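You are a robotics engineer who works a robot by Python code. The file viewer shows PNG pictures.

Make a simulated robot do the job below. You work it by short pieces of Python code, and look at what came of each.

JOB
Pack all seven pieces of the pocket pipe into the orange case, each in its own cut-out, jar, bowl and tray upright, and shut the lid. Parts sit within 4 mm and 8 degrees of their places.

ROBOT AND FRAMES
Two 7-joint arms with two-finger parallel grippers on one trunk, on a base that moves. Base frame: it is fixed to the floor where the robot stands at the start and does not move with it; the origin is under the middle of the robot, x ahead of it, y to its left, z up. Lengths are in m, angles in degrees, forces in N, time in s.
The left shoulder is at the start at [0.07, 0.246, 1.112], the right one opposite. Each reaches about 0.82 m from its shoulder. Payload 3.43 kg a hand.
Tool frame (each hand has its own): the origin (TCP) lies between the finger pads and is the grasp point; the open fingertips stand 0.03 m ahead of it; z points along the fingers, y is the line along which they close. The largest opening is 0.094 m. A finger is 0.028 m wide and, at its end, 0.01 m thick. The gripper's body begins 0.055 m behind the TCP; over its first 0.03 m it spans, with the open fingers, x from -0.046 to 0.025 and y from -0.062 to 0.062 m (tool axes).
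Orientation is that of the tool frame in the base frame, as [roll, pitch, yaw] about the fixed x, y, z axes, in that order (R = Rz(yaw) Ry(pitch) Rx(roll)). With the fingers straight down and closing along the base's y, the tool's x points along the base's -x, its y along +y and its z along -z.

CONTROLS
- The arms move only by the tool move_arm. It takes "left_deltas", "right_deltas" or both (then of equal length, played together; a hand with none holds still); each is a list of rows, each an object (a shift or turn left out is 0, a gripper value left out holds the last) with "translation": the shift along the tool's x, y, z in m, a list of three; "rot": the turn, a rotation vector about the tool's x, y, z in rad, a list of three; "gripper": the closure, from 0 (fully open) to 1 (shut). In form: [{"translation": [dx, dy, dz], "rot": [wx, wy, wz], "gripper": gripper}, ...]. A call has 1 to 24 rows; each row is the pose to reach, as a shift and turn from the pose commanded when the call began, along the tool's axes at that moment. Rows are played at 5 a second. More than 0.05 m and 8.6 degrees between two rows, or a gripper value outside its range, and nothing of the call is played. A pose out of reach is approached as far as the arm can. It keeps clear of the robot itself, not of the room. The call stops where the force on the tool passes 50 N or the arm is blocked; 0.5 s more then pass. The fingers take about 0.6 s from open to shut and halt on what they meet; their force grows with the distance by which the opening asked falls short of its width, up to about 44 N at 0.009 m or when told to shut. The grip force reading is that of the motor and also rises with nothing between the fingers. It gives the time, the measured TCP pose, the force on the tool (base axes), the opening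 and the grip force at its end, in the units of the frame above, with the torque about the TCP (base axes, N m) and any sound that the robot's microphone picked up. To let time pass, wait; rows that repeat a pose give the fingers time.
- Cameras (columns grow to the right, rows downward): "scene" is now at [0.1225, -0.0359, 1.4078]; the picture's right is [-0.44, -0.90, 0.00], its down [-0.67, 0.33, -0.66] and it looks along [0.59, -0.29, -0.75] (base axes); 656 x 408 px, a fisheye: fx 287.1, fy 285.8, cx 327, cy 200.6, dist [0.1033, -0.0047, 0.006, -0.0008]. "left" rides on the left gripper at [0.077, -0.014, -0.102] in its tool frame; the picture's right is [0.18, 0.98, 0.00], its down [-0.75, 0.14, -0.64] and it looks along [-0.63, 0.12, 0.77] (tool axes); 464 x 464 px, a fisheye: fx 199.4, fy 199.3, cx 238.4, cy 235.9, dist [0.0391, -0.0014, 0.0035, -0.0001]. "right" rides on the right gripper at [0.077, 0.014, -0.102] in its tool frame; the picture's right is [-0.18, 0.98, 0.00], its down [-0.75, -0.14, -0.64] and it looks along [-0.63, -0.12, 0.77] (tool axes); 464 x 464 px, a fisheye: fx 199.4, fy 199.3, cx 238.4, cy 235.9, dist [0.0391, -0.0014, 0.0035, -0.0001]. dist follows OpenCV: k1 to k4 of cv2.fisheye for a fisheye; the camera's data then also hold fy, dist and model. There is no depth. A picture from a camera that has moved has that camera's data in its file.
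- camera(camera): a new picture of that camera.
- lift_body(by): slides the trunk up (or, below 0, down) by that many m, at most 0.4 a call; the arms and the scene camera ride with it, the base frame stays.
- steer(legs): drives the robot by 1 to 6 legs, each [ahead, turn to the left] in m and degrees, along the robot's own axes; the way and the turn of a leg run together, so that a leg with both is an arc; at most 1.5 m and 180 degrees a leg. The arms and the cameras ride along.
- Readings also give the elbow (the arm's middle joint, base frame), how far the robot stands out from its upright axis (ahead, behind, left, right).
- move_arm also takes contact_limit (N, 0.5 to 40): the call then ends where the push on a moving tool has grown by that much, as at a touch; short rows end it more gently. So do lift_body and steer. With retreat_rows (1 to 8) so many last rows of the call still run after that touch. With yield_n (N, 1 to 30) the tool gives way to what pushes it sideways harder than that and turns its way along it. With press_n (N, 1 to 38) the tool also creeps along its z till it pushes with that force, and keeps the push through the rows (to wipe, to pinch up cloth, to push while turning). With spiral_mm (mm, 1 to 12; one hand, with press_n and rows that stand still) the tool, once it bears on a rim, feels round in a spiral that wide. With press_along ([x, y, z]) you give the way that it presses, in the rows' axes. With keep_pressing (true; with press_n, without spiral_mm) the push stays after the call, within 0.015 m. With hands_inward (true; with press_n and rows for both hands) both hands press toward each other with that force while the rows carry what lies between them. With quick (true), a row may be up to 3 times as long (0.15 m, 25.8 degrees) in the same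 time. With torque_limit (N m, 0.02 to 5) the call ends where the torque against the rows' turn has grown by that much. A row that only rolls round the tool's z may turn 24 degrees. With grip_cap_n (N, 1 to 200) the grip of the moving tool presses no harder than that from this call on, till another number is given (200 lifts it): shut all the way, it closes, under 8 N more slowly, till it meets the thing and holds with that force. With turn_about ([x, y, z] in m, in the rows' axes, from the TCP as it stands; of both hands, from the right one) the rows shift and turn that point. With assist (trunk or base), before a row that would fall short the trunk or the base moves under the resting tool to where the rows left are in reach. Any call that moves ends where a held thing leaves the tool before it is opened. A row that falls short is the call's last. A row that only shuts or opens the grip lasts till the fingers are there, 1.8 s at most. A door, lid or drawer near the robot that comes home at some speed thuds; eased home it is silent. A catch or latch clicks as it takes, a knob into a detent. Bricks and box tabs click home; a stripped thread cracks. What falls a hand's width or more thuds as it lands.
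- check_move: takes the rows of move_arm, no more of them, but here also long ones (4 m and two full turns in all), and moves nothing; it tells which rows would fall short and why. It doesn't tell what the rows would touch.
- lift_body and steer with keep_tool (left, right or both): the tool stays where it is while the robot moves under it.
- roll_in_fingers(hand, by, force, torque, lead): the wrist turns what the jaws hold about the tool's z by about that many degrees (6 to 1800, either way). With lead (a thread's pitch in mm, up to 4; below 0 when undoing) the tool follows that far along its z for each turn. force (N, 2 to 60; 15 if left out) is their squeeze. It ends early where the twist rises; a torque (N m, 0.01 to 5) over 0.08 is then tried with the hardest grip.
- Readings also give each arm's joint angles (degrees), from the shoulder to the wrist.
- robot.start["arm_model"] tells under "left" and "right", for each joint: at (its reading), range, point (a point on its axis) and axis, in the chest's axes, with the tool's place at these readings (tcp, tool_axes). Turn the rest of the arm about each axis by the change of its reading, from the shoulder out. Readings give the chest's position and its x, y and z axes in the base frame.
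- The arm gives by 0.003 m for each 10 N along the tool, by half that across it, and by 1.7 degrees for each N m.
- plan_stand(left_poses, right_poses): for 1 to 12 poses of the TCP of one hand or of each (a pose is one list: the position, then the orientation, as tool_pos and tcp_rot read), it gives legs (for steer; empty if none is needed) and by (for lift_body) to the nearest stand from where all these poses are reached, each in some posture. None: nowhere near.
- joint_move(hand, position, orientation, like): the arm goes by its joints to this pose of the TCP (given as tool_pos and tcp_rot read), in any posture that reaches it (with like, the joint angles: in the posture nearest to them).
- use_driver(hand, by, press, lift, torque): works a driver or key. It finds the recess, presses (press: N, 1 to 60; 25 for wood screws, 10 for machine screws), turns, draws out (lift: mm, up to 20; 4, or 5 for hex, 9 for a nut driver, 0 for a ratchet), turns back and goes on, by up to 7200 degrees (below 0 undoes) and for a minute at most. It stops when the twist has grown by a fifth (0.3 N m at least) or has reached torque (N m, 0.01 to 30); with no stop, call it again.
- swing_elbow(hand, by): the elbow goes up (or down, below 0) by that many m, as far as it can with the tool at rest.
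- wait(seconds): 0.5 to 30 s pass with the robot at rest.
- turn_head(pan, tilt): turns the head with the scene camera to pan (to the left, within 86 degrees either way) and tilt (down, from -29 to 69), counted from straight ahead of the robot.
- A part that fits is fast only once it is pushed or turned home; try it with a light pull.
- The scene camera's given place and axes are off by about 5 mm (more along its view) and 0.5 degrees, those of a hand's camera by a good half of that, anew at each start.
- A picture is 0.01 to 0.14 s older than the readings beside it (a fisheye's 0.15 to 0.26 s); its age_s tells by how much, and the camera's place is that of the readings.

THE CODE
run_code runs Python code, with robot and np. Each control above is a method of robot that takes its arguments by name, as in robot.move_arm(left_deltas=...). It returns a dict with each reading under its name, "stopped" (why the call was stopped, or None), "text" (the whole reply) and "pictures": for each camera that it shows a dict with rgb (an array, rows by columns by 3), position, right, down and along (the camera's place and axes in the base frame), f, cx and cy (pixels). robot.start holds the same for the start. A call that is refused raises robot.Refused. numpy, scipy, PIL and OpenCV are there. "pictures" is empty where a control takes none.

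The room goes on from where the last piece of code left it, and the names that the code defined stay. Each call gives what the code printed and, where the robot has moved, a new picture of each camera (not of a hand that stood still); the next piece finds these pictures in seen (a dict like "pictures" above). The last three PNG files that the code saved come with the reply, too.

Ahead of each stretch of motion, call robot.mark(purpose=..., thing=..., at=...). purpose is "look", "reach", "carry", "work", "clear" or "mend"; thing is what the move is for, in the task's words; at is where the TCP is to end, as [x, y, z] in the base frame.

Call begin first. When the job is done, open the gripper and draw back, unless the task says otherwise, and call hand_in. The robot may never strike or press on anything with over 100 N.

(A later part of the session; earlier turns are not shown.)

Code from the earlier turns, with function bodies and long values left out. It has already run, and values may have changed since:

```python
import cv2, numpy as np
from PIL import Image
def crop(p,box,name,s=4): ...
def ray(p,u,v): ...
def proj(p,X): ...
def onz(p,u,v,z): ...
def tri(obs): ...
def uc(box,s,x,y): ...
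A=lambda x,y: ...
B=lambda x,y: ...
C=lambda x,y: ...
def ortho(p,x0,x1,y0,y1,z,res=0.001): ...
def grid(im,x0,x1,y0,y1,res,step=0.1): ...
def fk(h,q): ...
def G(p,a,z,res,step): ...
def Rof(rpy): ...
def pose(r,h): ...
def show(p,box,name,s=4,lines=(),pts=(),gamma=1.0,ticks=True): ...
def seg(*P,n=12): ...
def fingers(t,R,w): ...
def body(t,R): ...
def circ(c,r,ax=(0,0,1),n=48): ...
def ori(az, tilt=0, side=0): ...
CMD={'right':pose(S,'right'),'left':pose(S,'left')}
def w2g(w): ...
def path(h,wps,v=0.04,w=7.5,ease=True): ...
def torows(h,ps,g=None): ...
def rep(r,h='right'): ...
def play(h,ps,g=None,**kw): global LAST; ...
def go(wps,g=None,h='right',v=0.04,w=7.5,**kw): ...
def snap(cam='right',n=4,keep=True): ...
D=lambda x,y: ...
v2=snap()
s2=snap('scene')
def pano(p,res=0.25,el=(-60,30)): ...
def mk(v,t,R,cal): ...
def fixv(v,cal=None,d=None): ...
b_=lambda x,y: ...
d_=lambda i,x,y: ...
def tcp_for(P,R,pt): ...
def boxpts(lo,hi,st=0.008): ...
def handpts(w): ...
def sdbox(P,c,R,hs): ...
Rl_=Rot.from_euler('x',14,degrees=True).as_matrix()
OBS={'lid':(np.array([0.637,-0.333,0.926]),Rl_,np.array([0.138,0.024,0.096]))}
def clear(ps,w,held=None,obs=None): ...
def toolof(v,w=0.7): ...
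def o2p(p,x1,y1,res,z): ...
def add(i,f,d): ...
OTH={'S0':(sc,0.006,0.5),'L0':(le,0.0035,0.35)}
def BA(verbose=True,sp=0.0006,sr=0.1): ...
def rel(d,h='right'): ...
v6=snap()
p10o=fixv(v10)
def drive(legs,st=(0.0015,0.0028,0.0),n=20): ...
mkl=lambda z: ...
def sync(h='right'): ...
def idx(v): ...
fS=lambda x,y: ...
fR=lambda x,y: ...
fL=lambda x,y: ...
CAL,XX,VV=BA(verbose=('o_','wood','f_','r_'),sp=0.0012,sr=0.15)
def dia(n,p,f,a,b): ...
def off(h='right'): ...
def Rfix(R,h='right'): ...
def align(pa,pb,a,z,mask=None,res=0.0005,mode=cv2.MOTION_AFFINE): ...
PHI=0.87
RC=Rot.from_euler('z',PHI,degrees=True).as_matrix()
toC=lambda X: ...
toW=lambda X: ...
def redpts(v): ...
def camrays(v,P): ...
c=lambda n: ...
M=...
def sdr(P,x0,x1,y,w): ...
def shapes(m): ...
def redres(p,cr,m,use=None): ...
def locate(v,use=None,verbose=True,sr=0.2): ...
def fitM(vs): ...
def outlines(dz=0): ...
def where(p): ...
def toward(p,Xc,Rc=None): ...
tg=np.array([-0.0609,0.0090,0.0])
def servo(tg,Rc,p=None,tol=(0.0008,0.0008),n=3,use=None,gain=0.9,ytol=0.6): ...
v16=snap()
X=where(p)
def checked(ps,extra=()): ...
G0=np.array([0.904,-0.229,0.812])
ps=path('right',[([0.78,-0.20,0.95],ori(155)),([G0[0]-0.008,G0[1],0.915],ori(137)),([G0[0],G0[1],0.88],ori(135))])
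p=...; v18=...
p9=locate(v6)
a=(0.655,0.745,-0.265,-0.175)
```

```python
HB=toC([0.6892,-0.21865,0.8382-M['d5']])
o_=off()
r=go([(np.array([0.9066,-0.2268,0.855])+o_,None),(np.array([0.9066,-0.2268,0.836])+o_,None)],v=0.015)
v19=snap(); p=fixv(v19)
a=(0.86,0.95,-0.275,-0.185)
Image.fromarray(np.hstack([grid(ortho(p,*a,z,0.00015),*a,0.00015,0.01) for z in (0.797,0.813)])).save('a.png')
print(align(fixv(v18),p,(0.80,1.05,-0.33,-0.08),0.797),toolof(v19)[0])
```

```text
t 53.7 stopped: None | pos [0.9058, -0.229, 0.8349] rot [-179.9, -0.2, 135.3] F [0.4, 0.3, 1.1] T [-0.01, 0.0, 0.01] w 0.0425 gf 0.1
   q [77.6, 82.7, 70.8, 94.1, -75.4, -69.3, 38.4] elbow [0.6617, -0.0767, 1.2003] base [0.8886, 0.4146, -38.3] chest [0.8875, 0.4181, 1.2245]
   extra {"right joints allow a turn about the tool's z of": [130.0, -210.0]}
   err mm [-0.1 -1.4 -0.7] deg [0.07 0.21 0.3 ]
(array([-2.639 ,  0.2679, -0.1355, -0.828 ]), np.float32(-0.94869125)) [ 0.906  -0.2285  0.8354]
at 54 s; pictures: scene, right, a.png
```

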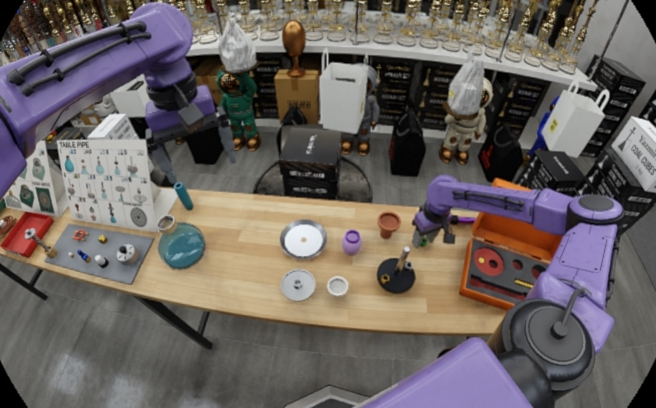

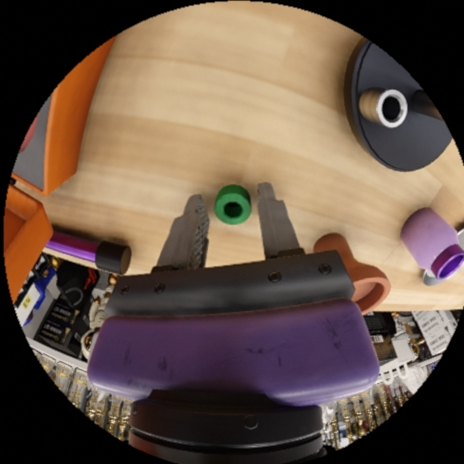

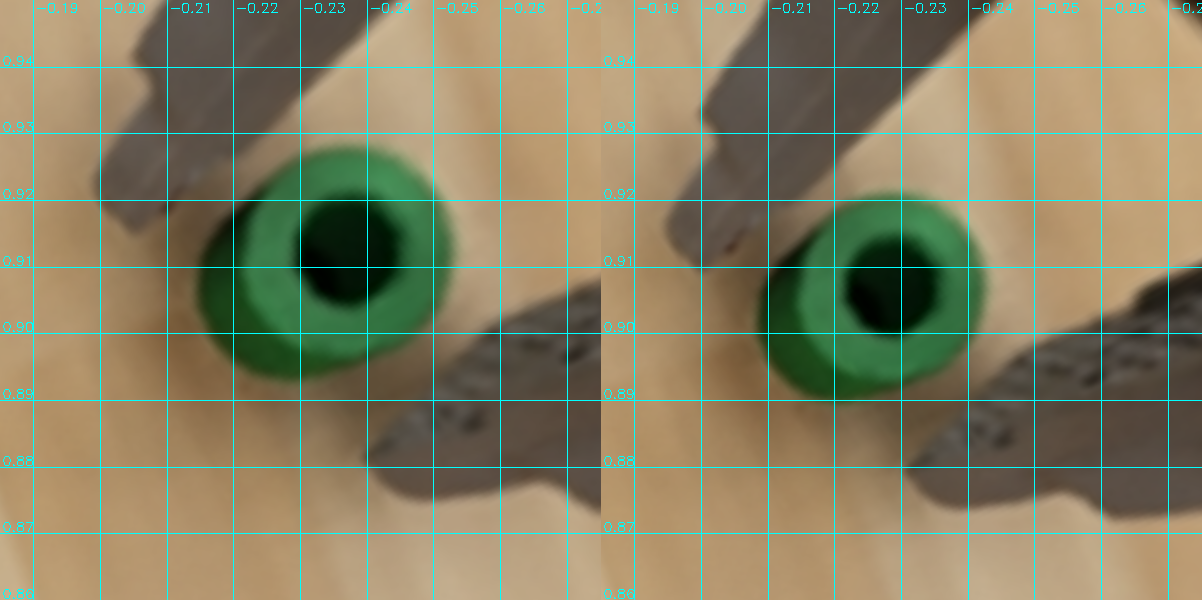

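```python
r=play('right',[CMD['right']],1.0,grip_cap_n=15)
if 0.022<r['right_width']<0.031:
    sync(); t0=CMD['right'][0]; H=toW([HB[0],HB[1],0.055])
    ps=path('right',[(t0+[-0.004,0.002,0.05],None),([0.82,-0.215,0.92],ori(150)),([0.72,-0.218,0.92],ori(168)),(H,ori(172+PHI))])
    clear(ps,0.027,boxpts([-.014,-.014,.02],[.014,.014,.039]))
    if checked(ps):
        robot.mark(purpose='carry',thing='green ring of the pipe',at=toW([HB[0],HB[1],0.023]).tolist())
        r=play('right',ps)
        v20=snap(); p=locate(v20,use=('stem','jar','bowl','tray')); where(p)
        t,R=p['tool']
        show(p,(195,145,275,235),'a.png',11,[circ(t+R@[0,0,z],0.0137) for z in(0.0222,0.038)]+[circ(toW(HB),0.0151)])
```

```text
t 55.3 stopped: None | pos [0.9061, -0.2289, 0.8346] rot [-179.9, -0.3, 135.3] F [0.5, -0.8, 0.4] T [0.02, -0.04, -0.04] w 0.027 gf 12.5
   q [77.6, 82.6, 70.7, 94.1, -75.4, -69.3, 38.4] elbow [0.6645, -0.0807, 1.2007] base [0.8886, 0.4146, -38.3] chest [0.8874, 0.4181, 1.2245]
   extra {'left_mean force': [-0.2, -0.09, -0.05], 'right_mean force': [-0.1, 0.12, 0.07], "right joints allow a turn about the tool's z of": [130.0, -210.0]}
   err mm [ 0.2 -1.3 -1. ] deg [0.14 0.28 0.3 ]
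lid [91, 93, 82, 65, 50, 42, 42, 39, 36]
post [81, 80, 83, 103, 122, 152, 185, 211, 222]
stand [64, 67, 68, 86, 104, 132, 163, 187, 194]
clay [46, 50, 79, 121, 158, 195, 227, 250, 257]
case [103, 105, 88, 60, 40, 38, 38, 26, 11]
9 every row is in reach
t 57.7 stopped: None | pos [0.6909, -0.2157, 0.8942] rot [-179.9, 0.2, 172.7] F [-0.3, 0.5, 0.4] T [-0.04, 0.02, -0.01] w 0.027 gf 13.5
   q [86.1, 119.5, 69.4, 103.9, -71.9, -78.0, -24.1] elbow [0.5331, 0.0471, 1.222] base [0.8886, 0.4146, -38.3] chest [0.8889, 0.4184, 1.224]
   extra {"right joints allow a turn about the tool's z of": [200.0, -150.0]}
   err mm [1.7 3.  1. ] deg [-0.12 -0.19 -0.17]
locate: n 1106 / 1271 rms mm 0.22 d mm [-0.2 -1.2 -1. ] deg [ 0.03 -0.11  0.11] sd [0.16 0.16 0.16]
  tool in case mm [ 60.2 -28.   54.8] [-179.94    0.35  171.89]
at 58 s; pictures: scene, right, a.png
```

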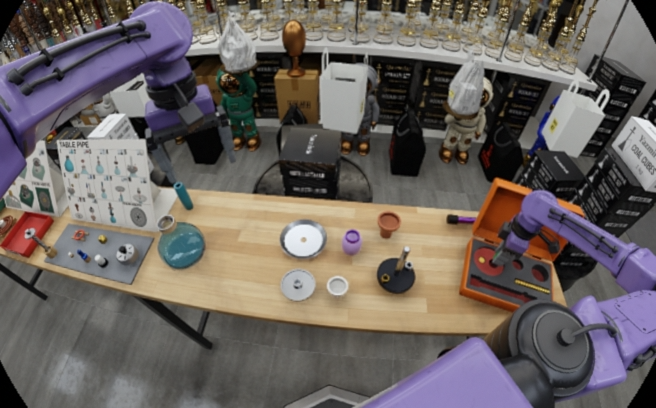

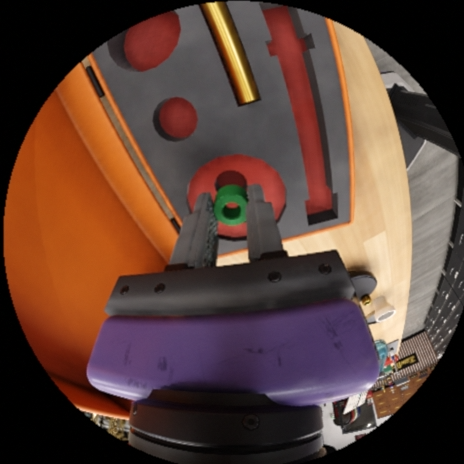

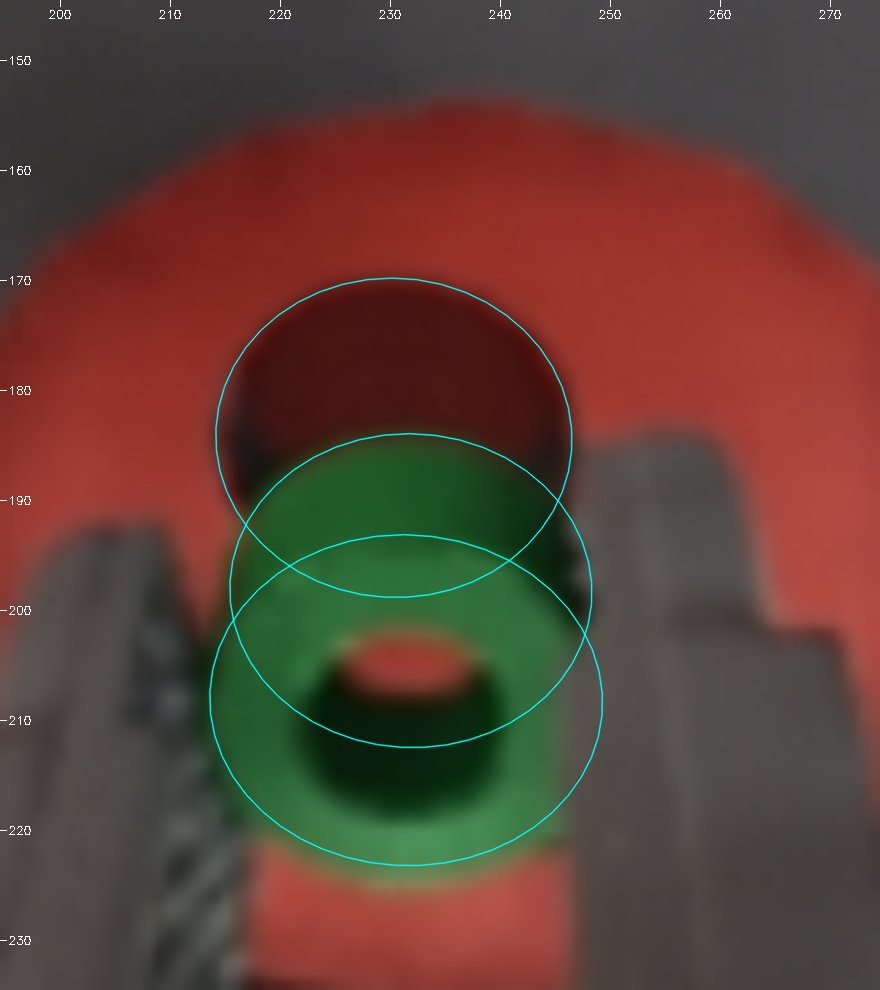

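```python
U=('stem','jar','bowl','tray'); Rc=ori(172)
tg=np.array([HB[0],HB[1],0])-Rc@[-0.001,-0.0005,0]; print(tg)
r=go([toward(p,tg+[0,0,0.044]),toward(p,tg+[0,0,0.0335])],v=0.01)
ok,p=servo(tg+[0,0,0.0325],Rc,None,tol=(0.0009,0.0009),n=2,use=U,ytol=5)
if ok:
    r=go([rel([0,0,0.0228-toC(p['tool'][0])[2]])],v=0.003,contact_limit=3)
    p=locate(snap(),U); X=where(p)
show(p,(195,145,275,235),'a.png',11,[circ(toW(HB),0.0151)],gamma=0.7)
```

```text
[ 0.0578 -0.0289  0.    ]
t 58.9 stopped: None | pos [0.6864, -0.2192, 0.8717] rot [-179.9, 0.3, 172.9] F [-0.2, 0.1, -0.5] T [-0.02, 0.01, -0.07] w 0.027 gf 13.0
   q [86.6, 117.6, 65.5, 101.3, -73.4, -73.6, -26.6] elbow [0.537, 0.0413, 1.22] base [0.8886, 0.4146, -38.3] chest [0.8888, 0.4183, 1.224]
   extra {"right joints allow a turn about the tool's z of": [200.0, -150.0]}
   err mm [-0.3  0.4 -0.2] deg [-0.14 -0.29  0.03]
locate: n 1139 / 1320 rms mm 0.22 d mm [0.4 1.1 1.7] deg [0.07 0.01 0.11] sd [0.13 0.12 0.15]
  tool in case mm [ 56.4 -28.6  35.5] [-179.98    0.29  172.13]
t 59.4 stopped: None | pos [0.6886, -0.2193, 0.8698] rot [-179.8, 0.2, 172.9] F [0.3, -0.1, -0.3] T [-0.02, -0.01, 0.01] w 0.027 gf 12.4
   q [86.6, 117.3, 65.1, 101.3, -73.7, -73.1, -26.4] elbow [0.5371, 0.0393, 1.2165] base [0.8886, 0.4146, -38.3] chest [0.8888, 0.4182, 1.224]
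   extra {"right joints allow a turn about the tool's z of": [200.0, -150.0]}
   err mm [0.6 0.5 0.6] deg [-0.22 -0.17  0.03]
locate: n 1141 / 1333 rms mm 0.22 d mm [-1.3  0.7 -0.7] deg [ 0.07 -0.04  0.07] sd [0.12 0.12 0.14]
  tool in case mm [ 56.6 -29.   31.2] [-179.91    0.27  172.1 ]
t 60.0 stopped: None | pos [0.6889, -0.2176, 0.8703] rot [-179.8, 0.2, 172.9] F [-0.5, -0.4, 0.1] T [0.03, 0.0, -0.03] w 0.027 gf 12.7
   q [86.6, 117.3, 65.2, 101.4, -73.7, -73.1, -26.3] elbow [0.5373, 0.0369, 1.2172] base [0.8886, 0.4146, -38.3] chest [0.8888, 0.4183, 1.224]
   extra {"right joints allow a turn about the tool's z of": [200.0, -150.0]}
   err mm [-0.3  2.1 -0.1] deg [-0.22 -0.17  0.03]
locate: n 1136 / 1327 rms mm 0.21 d mm [-1.1 -0.4 -2.3] deg [ 0.05 -0.06  0.07] sd [0.12 0.12 0.14]
  tool in case mm [ 57.3 -28.8  29.9] [-179.91    0.31  172.11]
t 61.3 stopped: None | pos [0.69, -0.2183, 0.8641] rot [-179.9, 0.2, 172.9] F [0.4, -0.4, -0.2] T [-0.02, -0.05, -0.01] w 0.027 gf 12.9
   q [86.7, 116.5, 64.0, 100.6, -74.1, -71.8, -26.6] elbow [0.5368, 0.0345, 1.2198] base [0.8886, 0.4146, -38.3] chest [0.8887, 0.4183, 1.224]
   extra {"right joints allow a turn about the tool's z of": [200.0, -150.0]}
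   err mm [0.8 1.4 0.9] deg [-0.12 -0.19  0.03]
locate: n 1146 / 1352 rms mm 0.22 d mm [-0.8 -0.1 -1.8] deg [ 0.01 -0.06  0.03] sd [0.12 0.11 0.14]
  tool in case mm [ 58.7 -29.2  23.9] [-179.93    0.3   172.09]
at 61 s; pictures: scene, right, a.png
```

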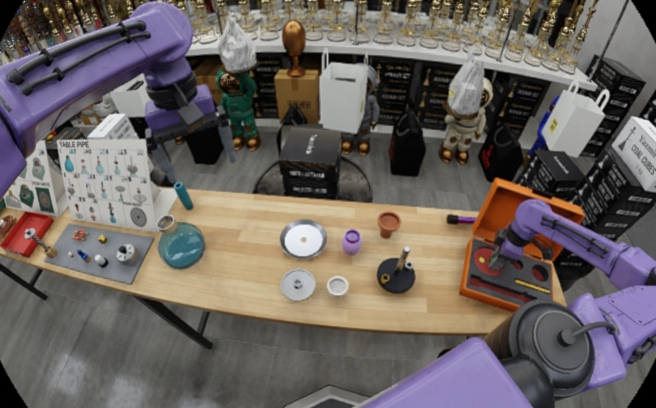

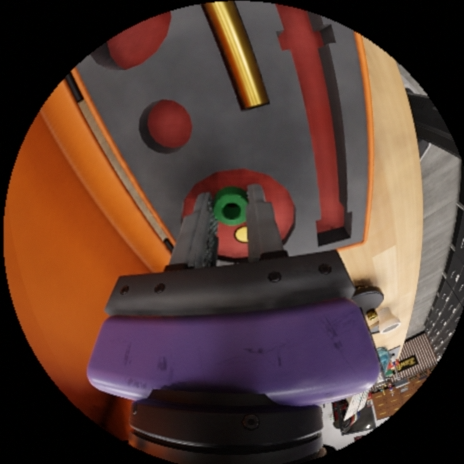

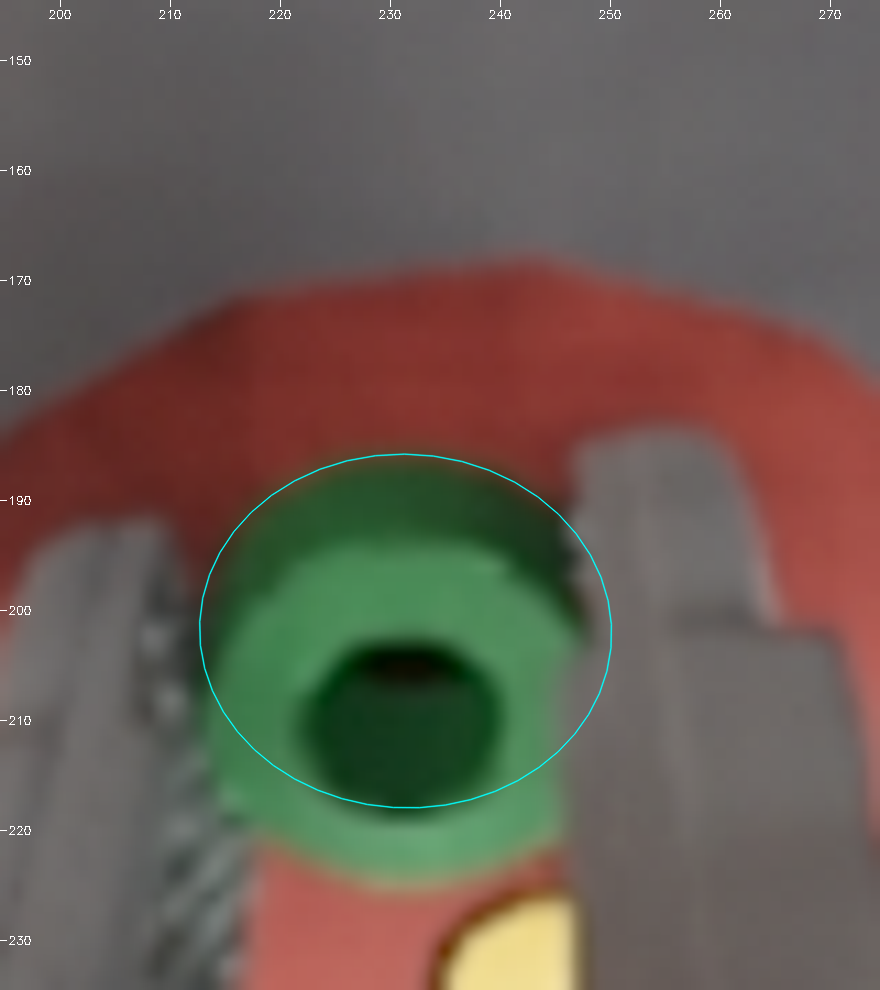

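```python
p18=fixv(v18); a=(0.72,0.90,-0.42,-0.27)
Image.fromarray(np.hstack([grid(ortho(q,*a,0.8125,0.00025),*a,0.00025,0.02) for q in (p18,VV[1])])).save('a.png')
E0=np.array([0.6594,-0.405,0.8125]); us=np.array([np.cos(np.radians(19.3)),np.sin(np.radians(19.3)),0])
for tl_,s_ in [(20,159),(25,159),(25,150),(30,150),(30,140),(35,140)]:
    R_=ori(19.3,tl_); g_=tcp_for(E0+us*s_/1000-[0,0,0.008],R_,[0.014,0,0.03])
    H_=handpts(0.034)@R_.T+g_
    print(tl_,s_,g_,{n:int(1e3*sdbox(H_,*o).min()) for n,o in OBS.items()},'cam z',H_[(H_-g_)@us>0.05][:,2].min())
```

```text
20 159 [ 0.8067 -0.3534  0.8375] {'lid': -1, 'post': 211, 'stand': 170, 'clay': 86, 'case': 46} cam z 0.8831509190643719
25 159 [ 0.8095 -0.3525  0.8376] {'lid': 5, 'post': 200, 'stand': 164, 'clay': 76, 'case': 46} cam z 0.8723802249995146
25 150 [ 0.801  -0.3554  0.8376] {'lid': -1, 'post': 205, 'stand': 170, 'clay': 83, 'case': 46} cam z 0.8723802249995146
30 150 [ 0.8037 -0.3545  0.8375] {'lid': 0, 'post': 194, 'stand': 163, 'clay': 71, 'case': 46} cam z 0.8610929214352104
30 140 [ 0.7942 -0.3578  0.8375] {'lid': -4, 'post': 198, 'stand': 169, 'clay': 79, 'case': 46} cam z 0.8610929214352104
35 140 [ 0.7969 -0.3568  0.8371] {'lid': -3, 'post': 188, 'stand': 162, 'clay': 67, 'case': 46} cam z 0.8493749115670441
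at 61 s; pictures: a.png
```

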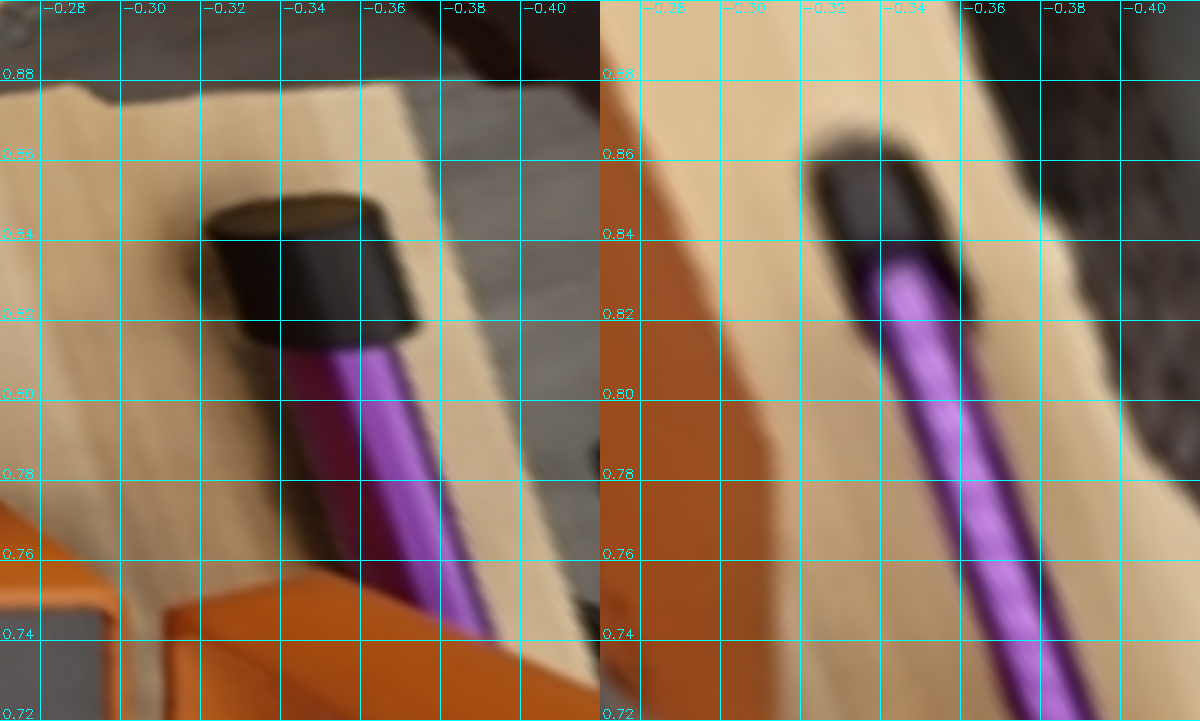

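```python
def fixs(s,ref='S0'):
    p0=OTH[ref][0]; p1=VV[ref]; Bm=lambda p:np.array([p['right'],p['down'],p['along']]).T
    p=dict(s); p['position']=s['position']+Bm(s)@Bm(p0).T@(p1['position']-p0['position']); p['right'],p['down'],p['along']=(Bm(s)@Bm(p0).T@Bm(p1)).T; return p
def boxl(lo,hi,t=np.zeros(3),R=np.eye(3)):
    L=[seg([lo[0],lo[1],z],[hi[0],lo[1],z],[hi[0],hi[1],z],[lo[0],hi[1],z],[lo[0],lo[1],z]) for z in (lo[2],hi[2])]+[seg([x,y,lo[2]],[x,y,hi[2]]) for x in (lo[0],hi[0]) for y in (lo[1],hi[1])]
    return [l@R.T+t for l in L]
t,R=pose(v2['reading'],'right')
show(fixs(s2),(355,90,425,160),'a.png',12,boxl([-.046,-.018,-.112],[-.025,.018,-.072],t,R),gamma=0.6)
o=OBS['lid']
show(p10o,(0,20,240,330),'b.png',4,boxl(-o[2],o[2],o[0],o[1]),gamma=0.8)
s=snap('scene'); show(VV['S1'],(460,130,620,300),'c.png',6,boxl(-o[2],o[2],o[0],o[1]),gamma=0.8)
```

```text
at 61 s; pictures: a.png, b.png, c.png
```

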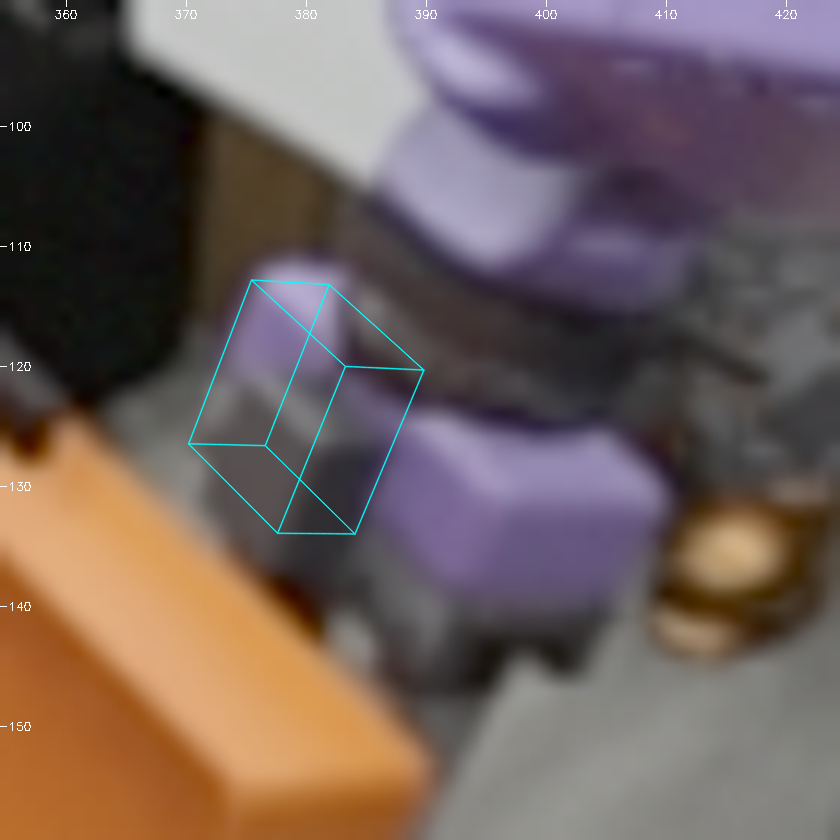

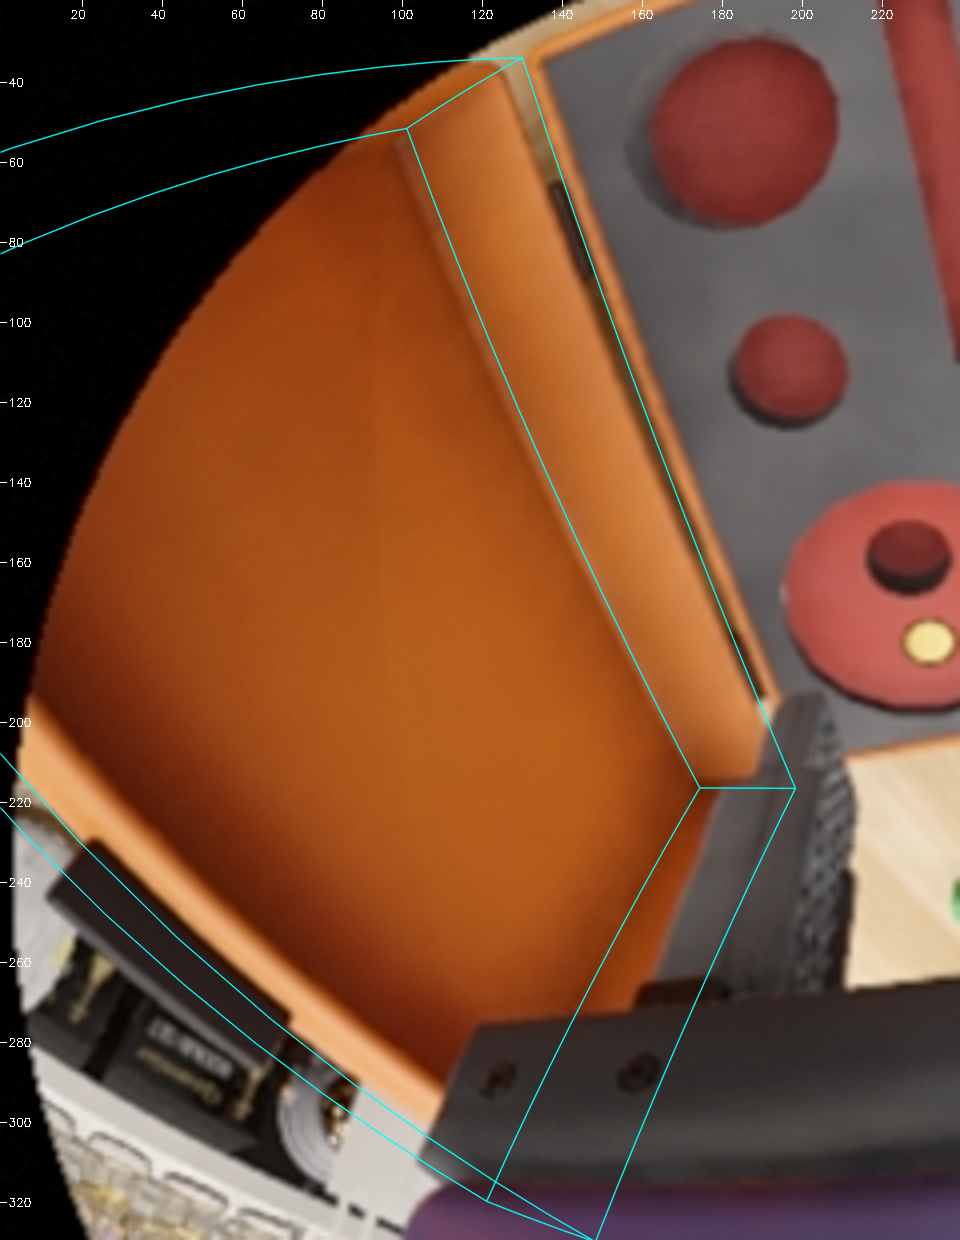

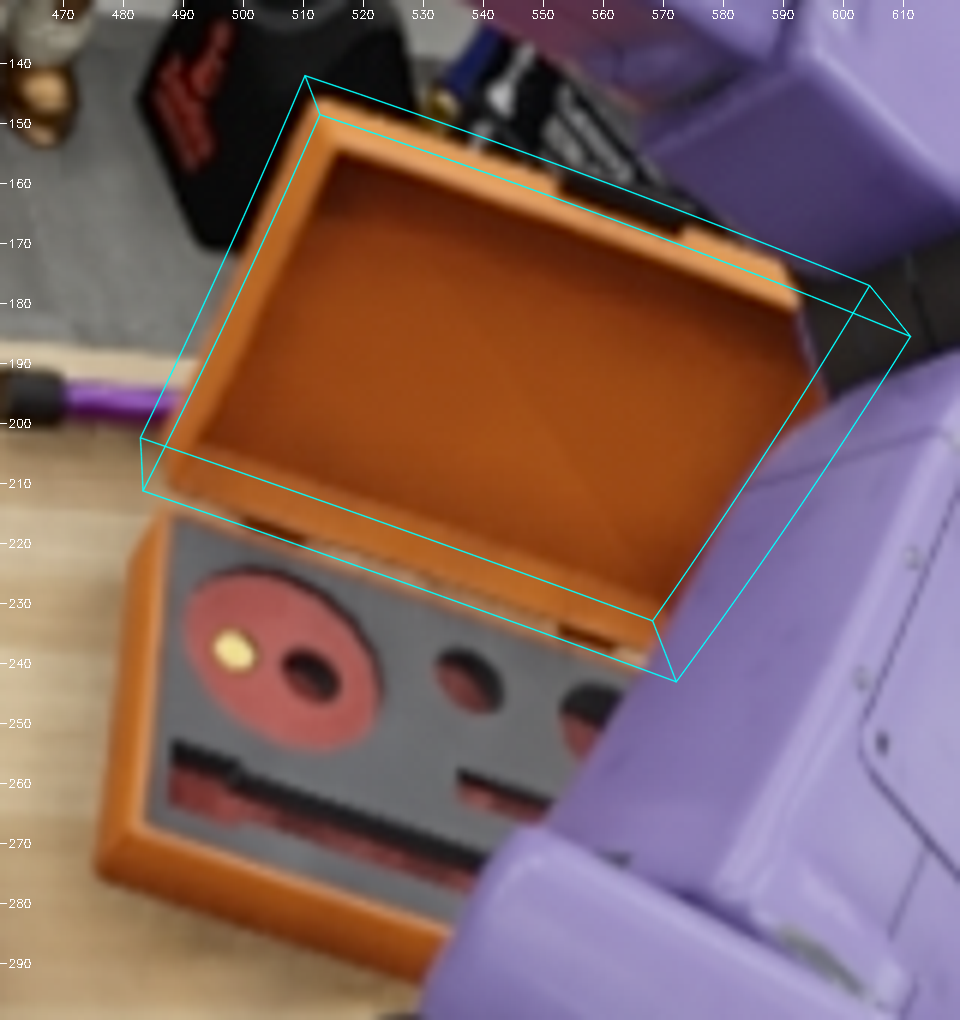

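```python
def handpts(w):
    P=[boxpts([-.014,w/2,-.055],[.014,w/2+.016,.012]),boxpts([-.014,-w/2-.016,-.055],[.014,-w/2,.012]),
       boxpts([-.014,w/2,.012],[.014,w/2+.01,.03]),boxpts([-.014,-w/2-.01,.012],[.014,-w/2,.03]),
       boxpts([-.025,-.055,-.105],[.025,.055,-.055]),boxpts([-.046,-.02,-.09],[0,.02,-.055]),boxpts([.04,-.005,-.135],[.1,.035,-.085])]
    P+=[circ([0,0,z],0.045,n=24) for z in np.arange(-.235,-.1,.012)]
    return np.vstack(P)
OBS['lid']=(np.array([0.6355,-0.333,0.926]),RC@Rl_,np.array([0.1365,0.024,0.096]))
hub=np.array([0.8335,-0.3465,0.8125]); Rg=ori(19.3,9)
gp=tcp_for(hub-[0,0,0.0055],Rg,[0,0,0.03]); print(gp)
t0=CMD['right'][0]
ps1=[rel([0,0,-0.001]),rel([0,0,-0.001])]+path('right',[rel([0.001,0,0.03]),(t0+[0.03,0.006,0.075],ori(160))])
robot.mark(purpose='clear',thing='green ring of the pipe',at=ps1[-1][0].tolist())
r=play('right',ps1,[w2g(0.037)]*3+[w2g(0.046)]*(len(ps1)-3))
v21=snap(); show(v21,(170,110,300,220),'b.png',7)
sync()
ps=path('right',[([0.83,-0.225,0.955],ori(95)),([0.865,-0.31,0.935],ori(35,7)),(gp-Rg[:,2]*0.05+[0.004,0.0014,0],Rg)],w=8.2); clear(ps+[(gp,Rg)],0.046)
checked(ps,[(gp,Rg)])
```

```text
[ 0.8379 -0.3449  0.8366]
t 63.0 stopped: None | pos [0.7189, -0.2134, 0.9384] rot [180.0, 0.2, 160.1] F [0.8, -0.5, -0.1] T [0.03, 0.02, 0.01] w 0.0463 gf 0.1
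   q [82.5, 119.7, 78.7, 109.1, -67.5, -85.4, -4.3] elbow [0.5318, 0.0467, 1.2324] base [0.8886, 0.4146, -38.3] chest [0.8888, 0.4183, 1.224]
   extra {"right joints allow a turn about the tool's z of": [180.0, -170.0]}
   err mm [-0.3  0.3  0.2] deg [-0.07 -0.19  0.1 ]
lid [48, 49, 51, 53, 55, 58, 61, 64, 67, 67, 65, 62, 59, 55, 53, 51, 48, 40, 35, 24]
post [185, 171, 160, 153, 144, 133, 127, 126, 115, 105, 100, 104, 108, 116, 131, 150, 170, 190, 197, 203]
stand [162, 149, 138, 130, 124, 116, 112, 111, 113, 117, 126, 135, 139, 143, 148, 155, 163, 169, 173, 159]
clay [232, 213, 195, 179, 165, 153, 144, 136, 131, 124, 117, 111, 107, 107, 113, 122, 132, 113, 105, 78]
case [67, 71, 74, 76, 78, 80, 81, 83, 86, 88, 89, 90, 91, 91, 90, 89, 84, 67, 62, 49]
19 every row is in reach
at 63 s; pictures: scene, right, b.png
```

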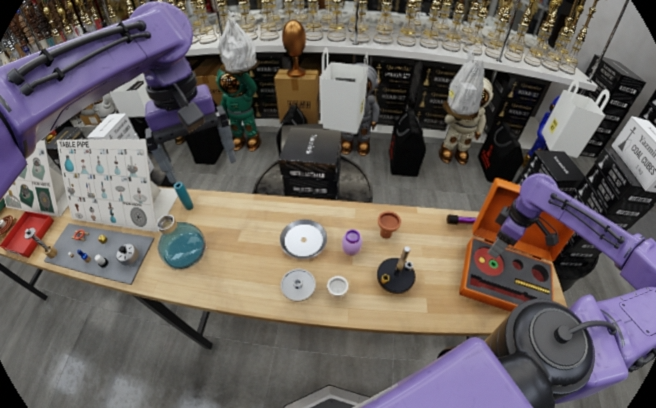

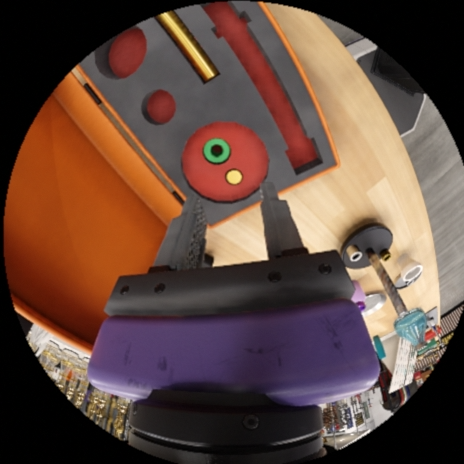

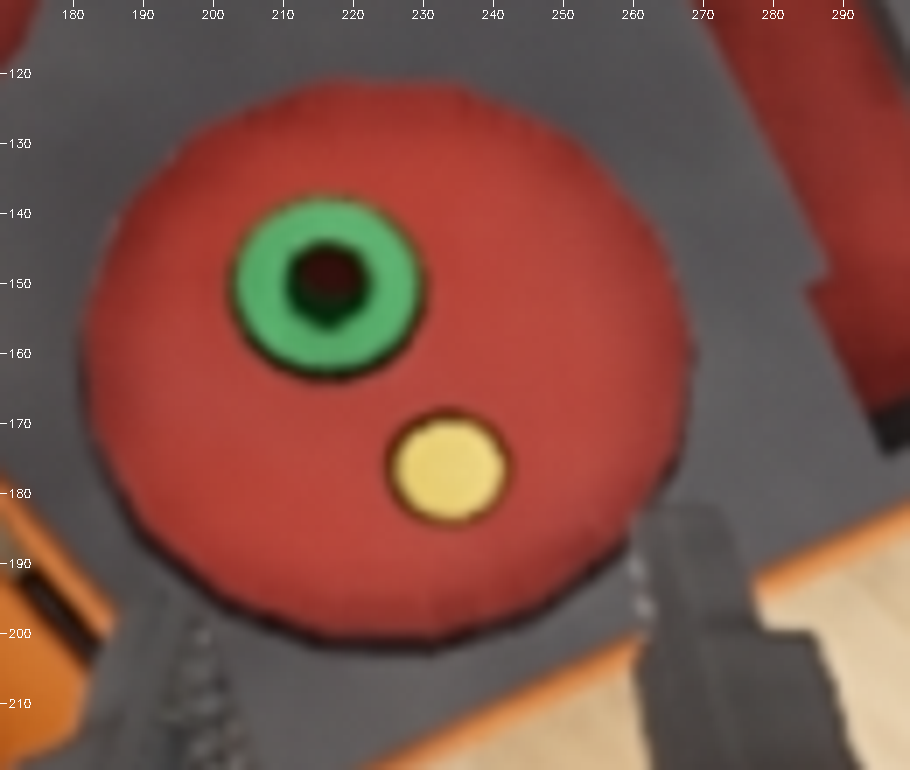

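```python
robot.mark(purpose='reach',thing='purple stem of the pipe',at=gp.tolist())
r=play('right',ps)
v22=snap(); p=fixv(v22); a=(0.63,0.90,-0.44,-0.27)
Image.fromarray(grid(ortho(p,*a,0.8125,0.00025),*a,0.00025,0.02)).save('a.png')
def armclear(r,dz=0):
    t,R=pose(r,'right'); W=t-0.19*R[:,2]+[0,0,dz]; E=np.array(r['right_elbow'])+[0,0,dz/4]
    return {n:int(1e3*sdbox(np.linspace(E,W,40),*o).min()) for n,o in OBS.items()}
print(armclear(r),armclear(r,-0.05))
```

```text
t 67.4 stopped: None | pos [0.8505, -0.3413, 0.8873] rot [179.8, 8.9, 19.1] F [0.0, 0.0, 0.8] T [-0.03, -0.01, -0.02] w 0.0463 gf 0.0
   q [73.9, 78.8, 84.1, 72.1, -69.8, -85.7, 143.0] elbow [0.6813, -0.0871, 1.1978] base [0.8886, 0.4146, -38.3] chest [0.8888, 0.4184, 1.224]
   extra {"right joints allow a turn about the tool's z of": [30.0, -310.0]}
   err mm [ 1.2 -0.3  1.3] deg [-0.15 -0.16 -0.17]
{'lid': 108, 'post': 255, 'stand': 297, 'clay': 247, 'case': 259} {'lid': 87, 'post': 234, 'stand': 262, 'clay': 206, 'case': 216}
at 67 s; pictures: scene, right, a.png
```

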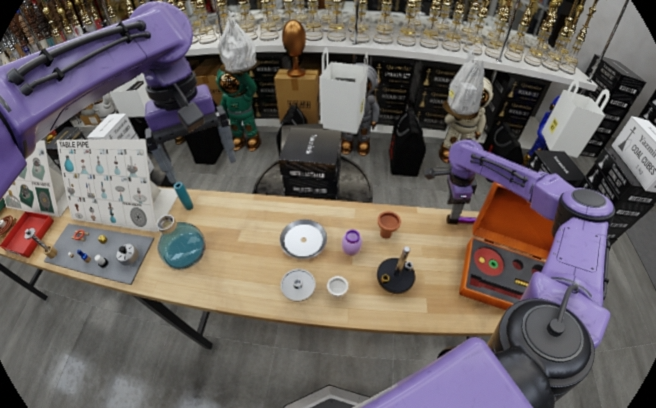

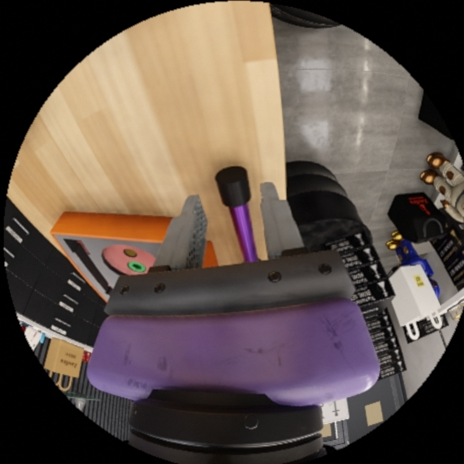

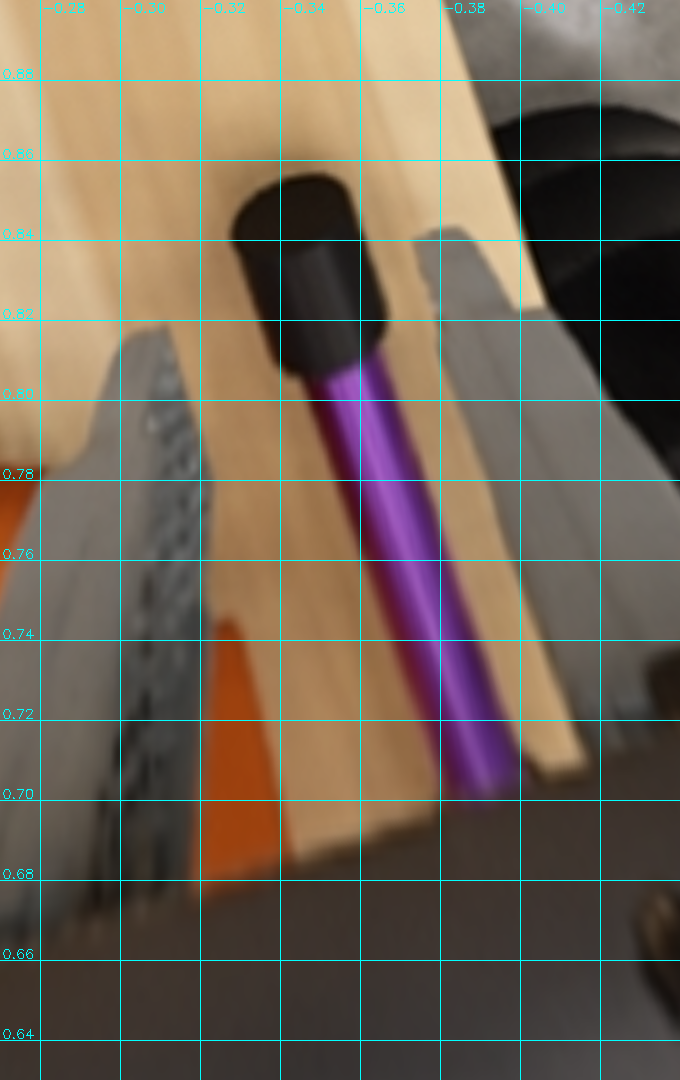

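```python
o_=off(); Rg=ori(19.0,9); hub=np.array([0.8335,-0.3473,0.8125]); gp=tcp_for(hub-[0,0,0.0058],Rg,[0,0,0.03])
r=go([(gp+o_-Rg[:,2]*0.02,Rfix(Rg)),(gp+o_,None)],v=0.014)
v23=snap(); p=fixv(v23)
Image.fromarray(grid(ortho(p,*a,0.8125,0.00025),*a,0.00025,0.02)).save('a.png')
print(align(fixv(v22),p,(0.78,1.05,-0.40,-0.2),0.797),toolof(v23)[0],gp)
def stemlines(e,u):
    u=np.array(u)/np.linalg.norm(u)
    return [circ(e+u*s,r_,u) for s,r_ in ((0,.0155),(.029,.0155),(.06,.0105),(.09,.0105),(.161,.0155),(.169,.0155),(.2,.0105))]
show(p,(180,160,290,280),'b.png',8,stemlines(np.array([0.8475,-0.3425,0.8125]),-us),gamma=0.55)
```

```text
t 68.8 stopped: None | pos [0.8349, -0.3451, 0.8361] rot [-179.5, 9.0, 19.1] F [0.3, -0.1, -0.4] T [0.0, 0.0, -0.01] w 0.0463 gf 0.1
   q [65.8, 74.8, 85.4, 64.8, -70.4, -77.9, 137.0] elbow [0.6954, -0.0935, 1.1811] base [0.8886, 0.4146, -38.3] chest [0.8893, 0.4168, 1.2236]
   extra {"right joints allow a turn about the tool's z of": [30.0, -310.0]}
   err mm [-1.8  0.3  1.1] deg [ 0.31  0.   -0.15]
(array([ 1.9946, -1.6416, -0.1669,  0.1172]), np.float32(-0.95402783)) [ 0.8357 -0.3454  0.836 ] [ 0.8379 -0.3458  0.8363]
at 69 s; pictures: scene, right, a.png, b.png
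```

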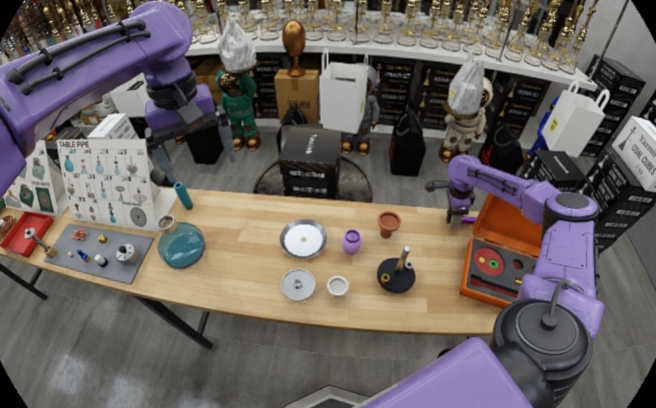

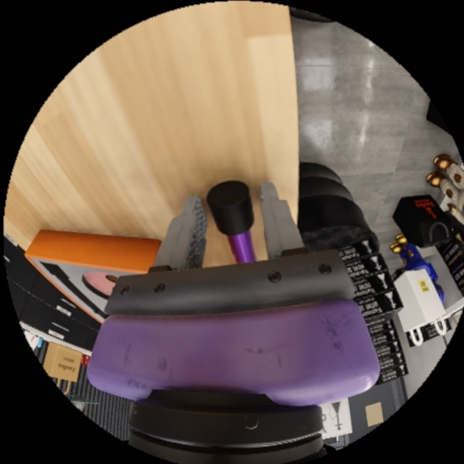

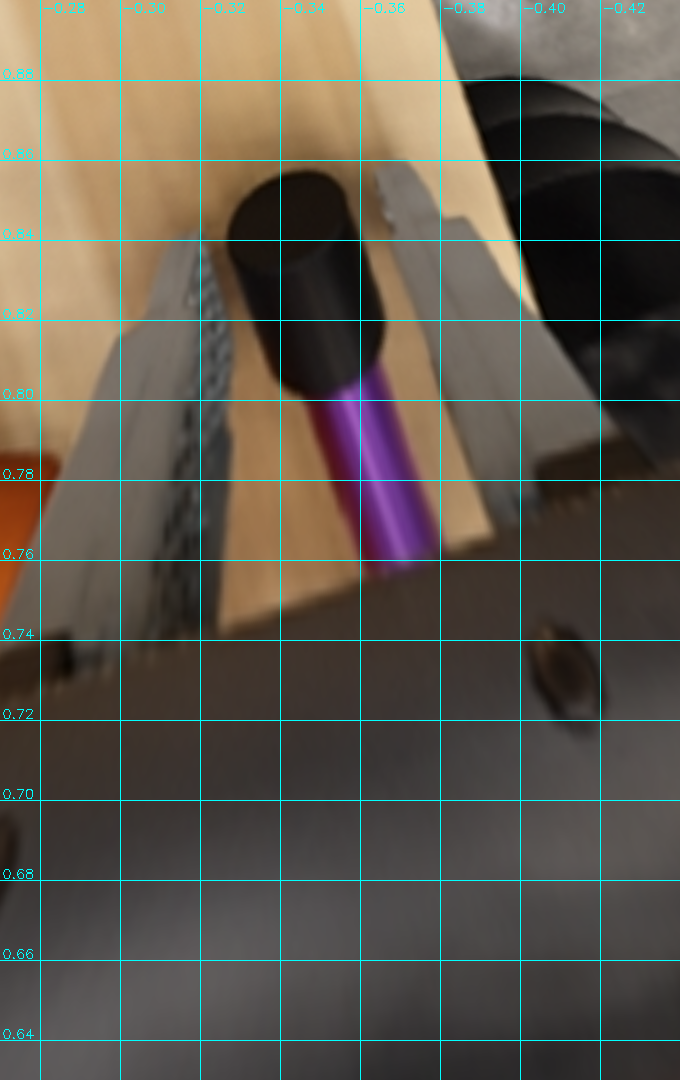

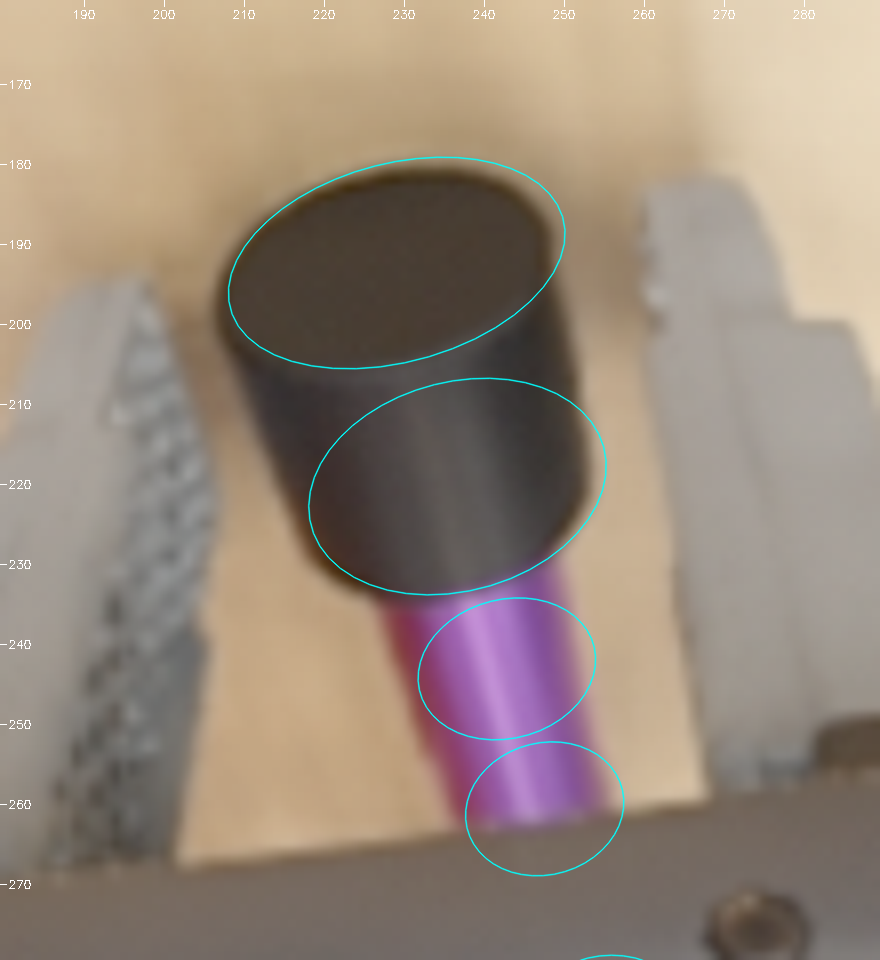

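```python
r=play('right',[CMD['right']],1.0,grip_cap_n=200)
vg=snap(keep=False); rg=r
sync(); t0,R0=CMD['right']
robot.mark(purpose='carry',thing='purple stem of the pipe',at=[0.74,-0.137,0.871])
r=go([(t0+us*0.005+[0,0,0.015],None),(t0+us*0.04+[0,0,0.035],None)],v=0.015)
v24=snap()
Image.fromarray(np.hstack([show(v,(190,170,280,275),None,8,gamma=0.55) for v in (vg,v24)])).save('b.png')
s=snap('scene'); show(s,(400,150,560,260),'a.png',6)
```

```text
t 69.7 stopped: None | pos [0.8348, -0.3453, 0.8361] rot [-179.6, 9.1, 19.4] F [-0.4, -0.9, 0.2] T [0.06, 0.01, -0.04] w 0.0302 gf 43.9
   q [65.8, 74.7, 85.4, 64.5, -70.4, -77.9, 136.9] elbow [0.6954, -0.0935, 1.1811] base [0.8886, 0.4146, -38.3] chest [0.8892, 0.4171, 1.2236]
   extra {'left_mean force': [0.24, 0.19, 0.0], 'right_mean force': [0.16, 0.28, 0.4], "right joints allow a turn about the tool's z of": [30.0, -310.0]}
   err mm [-1.9  0.1  1.1] deg [0.19 0.06 0.17]
t 71.2 stopped: None | pos [0.8741, -0.3327, 0.8703] rot [-179.6, 9.0, 19.4] F [0.1, 0.8, -0.7] T [0.02, -0.1, 0.01] w 0.0302 gf 44.1
   q [71.5, 75.5, 85.2, 71.5, -70.5, -85.1, 145.5] elbow [0.6963, -0.0875, 1.1861] base [0.8886, 0.4146, -38.3] chest [0.8894, 0.4169, 1.2236]
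   extra {"right joints allow a turn about the tool's z of": [20.0, -320.0]}
   err mm [ 1.5 -0.6 -0.8] deg [ 0.03 -0.09  0.  ]
at 71 s; pictures: scene, right, b.png, a.png
```

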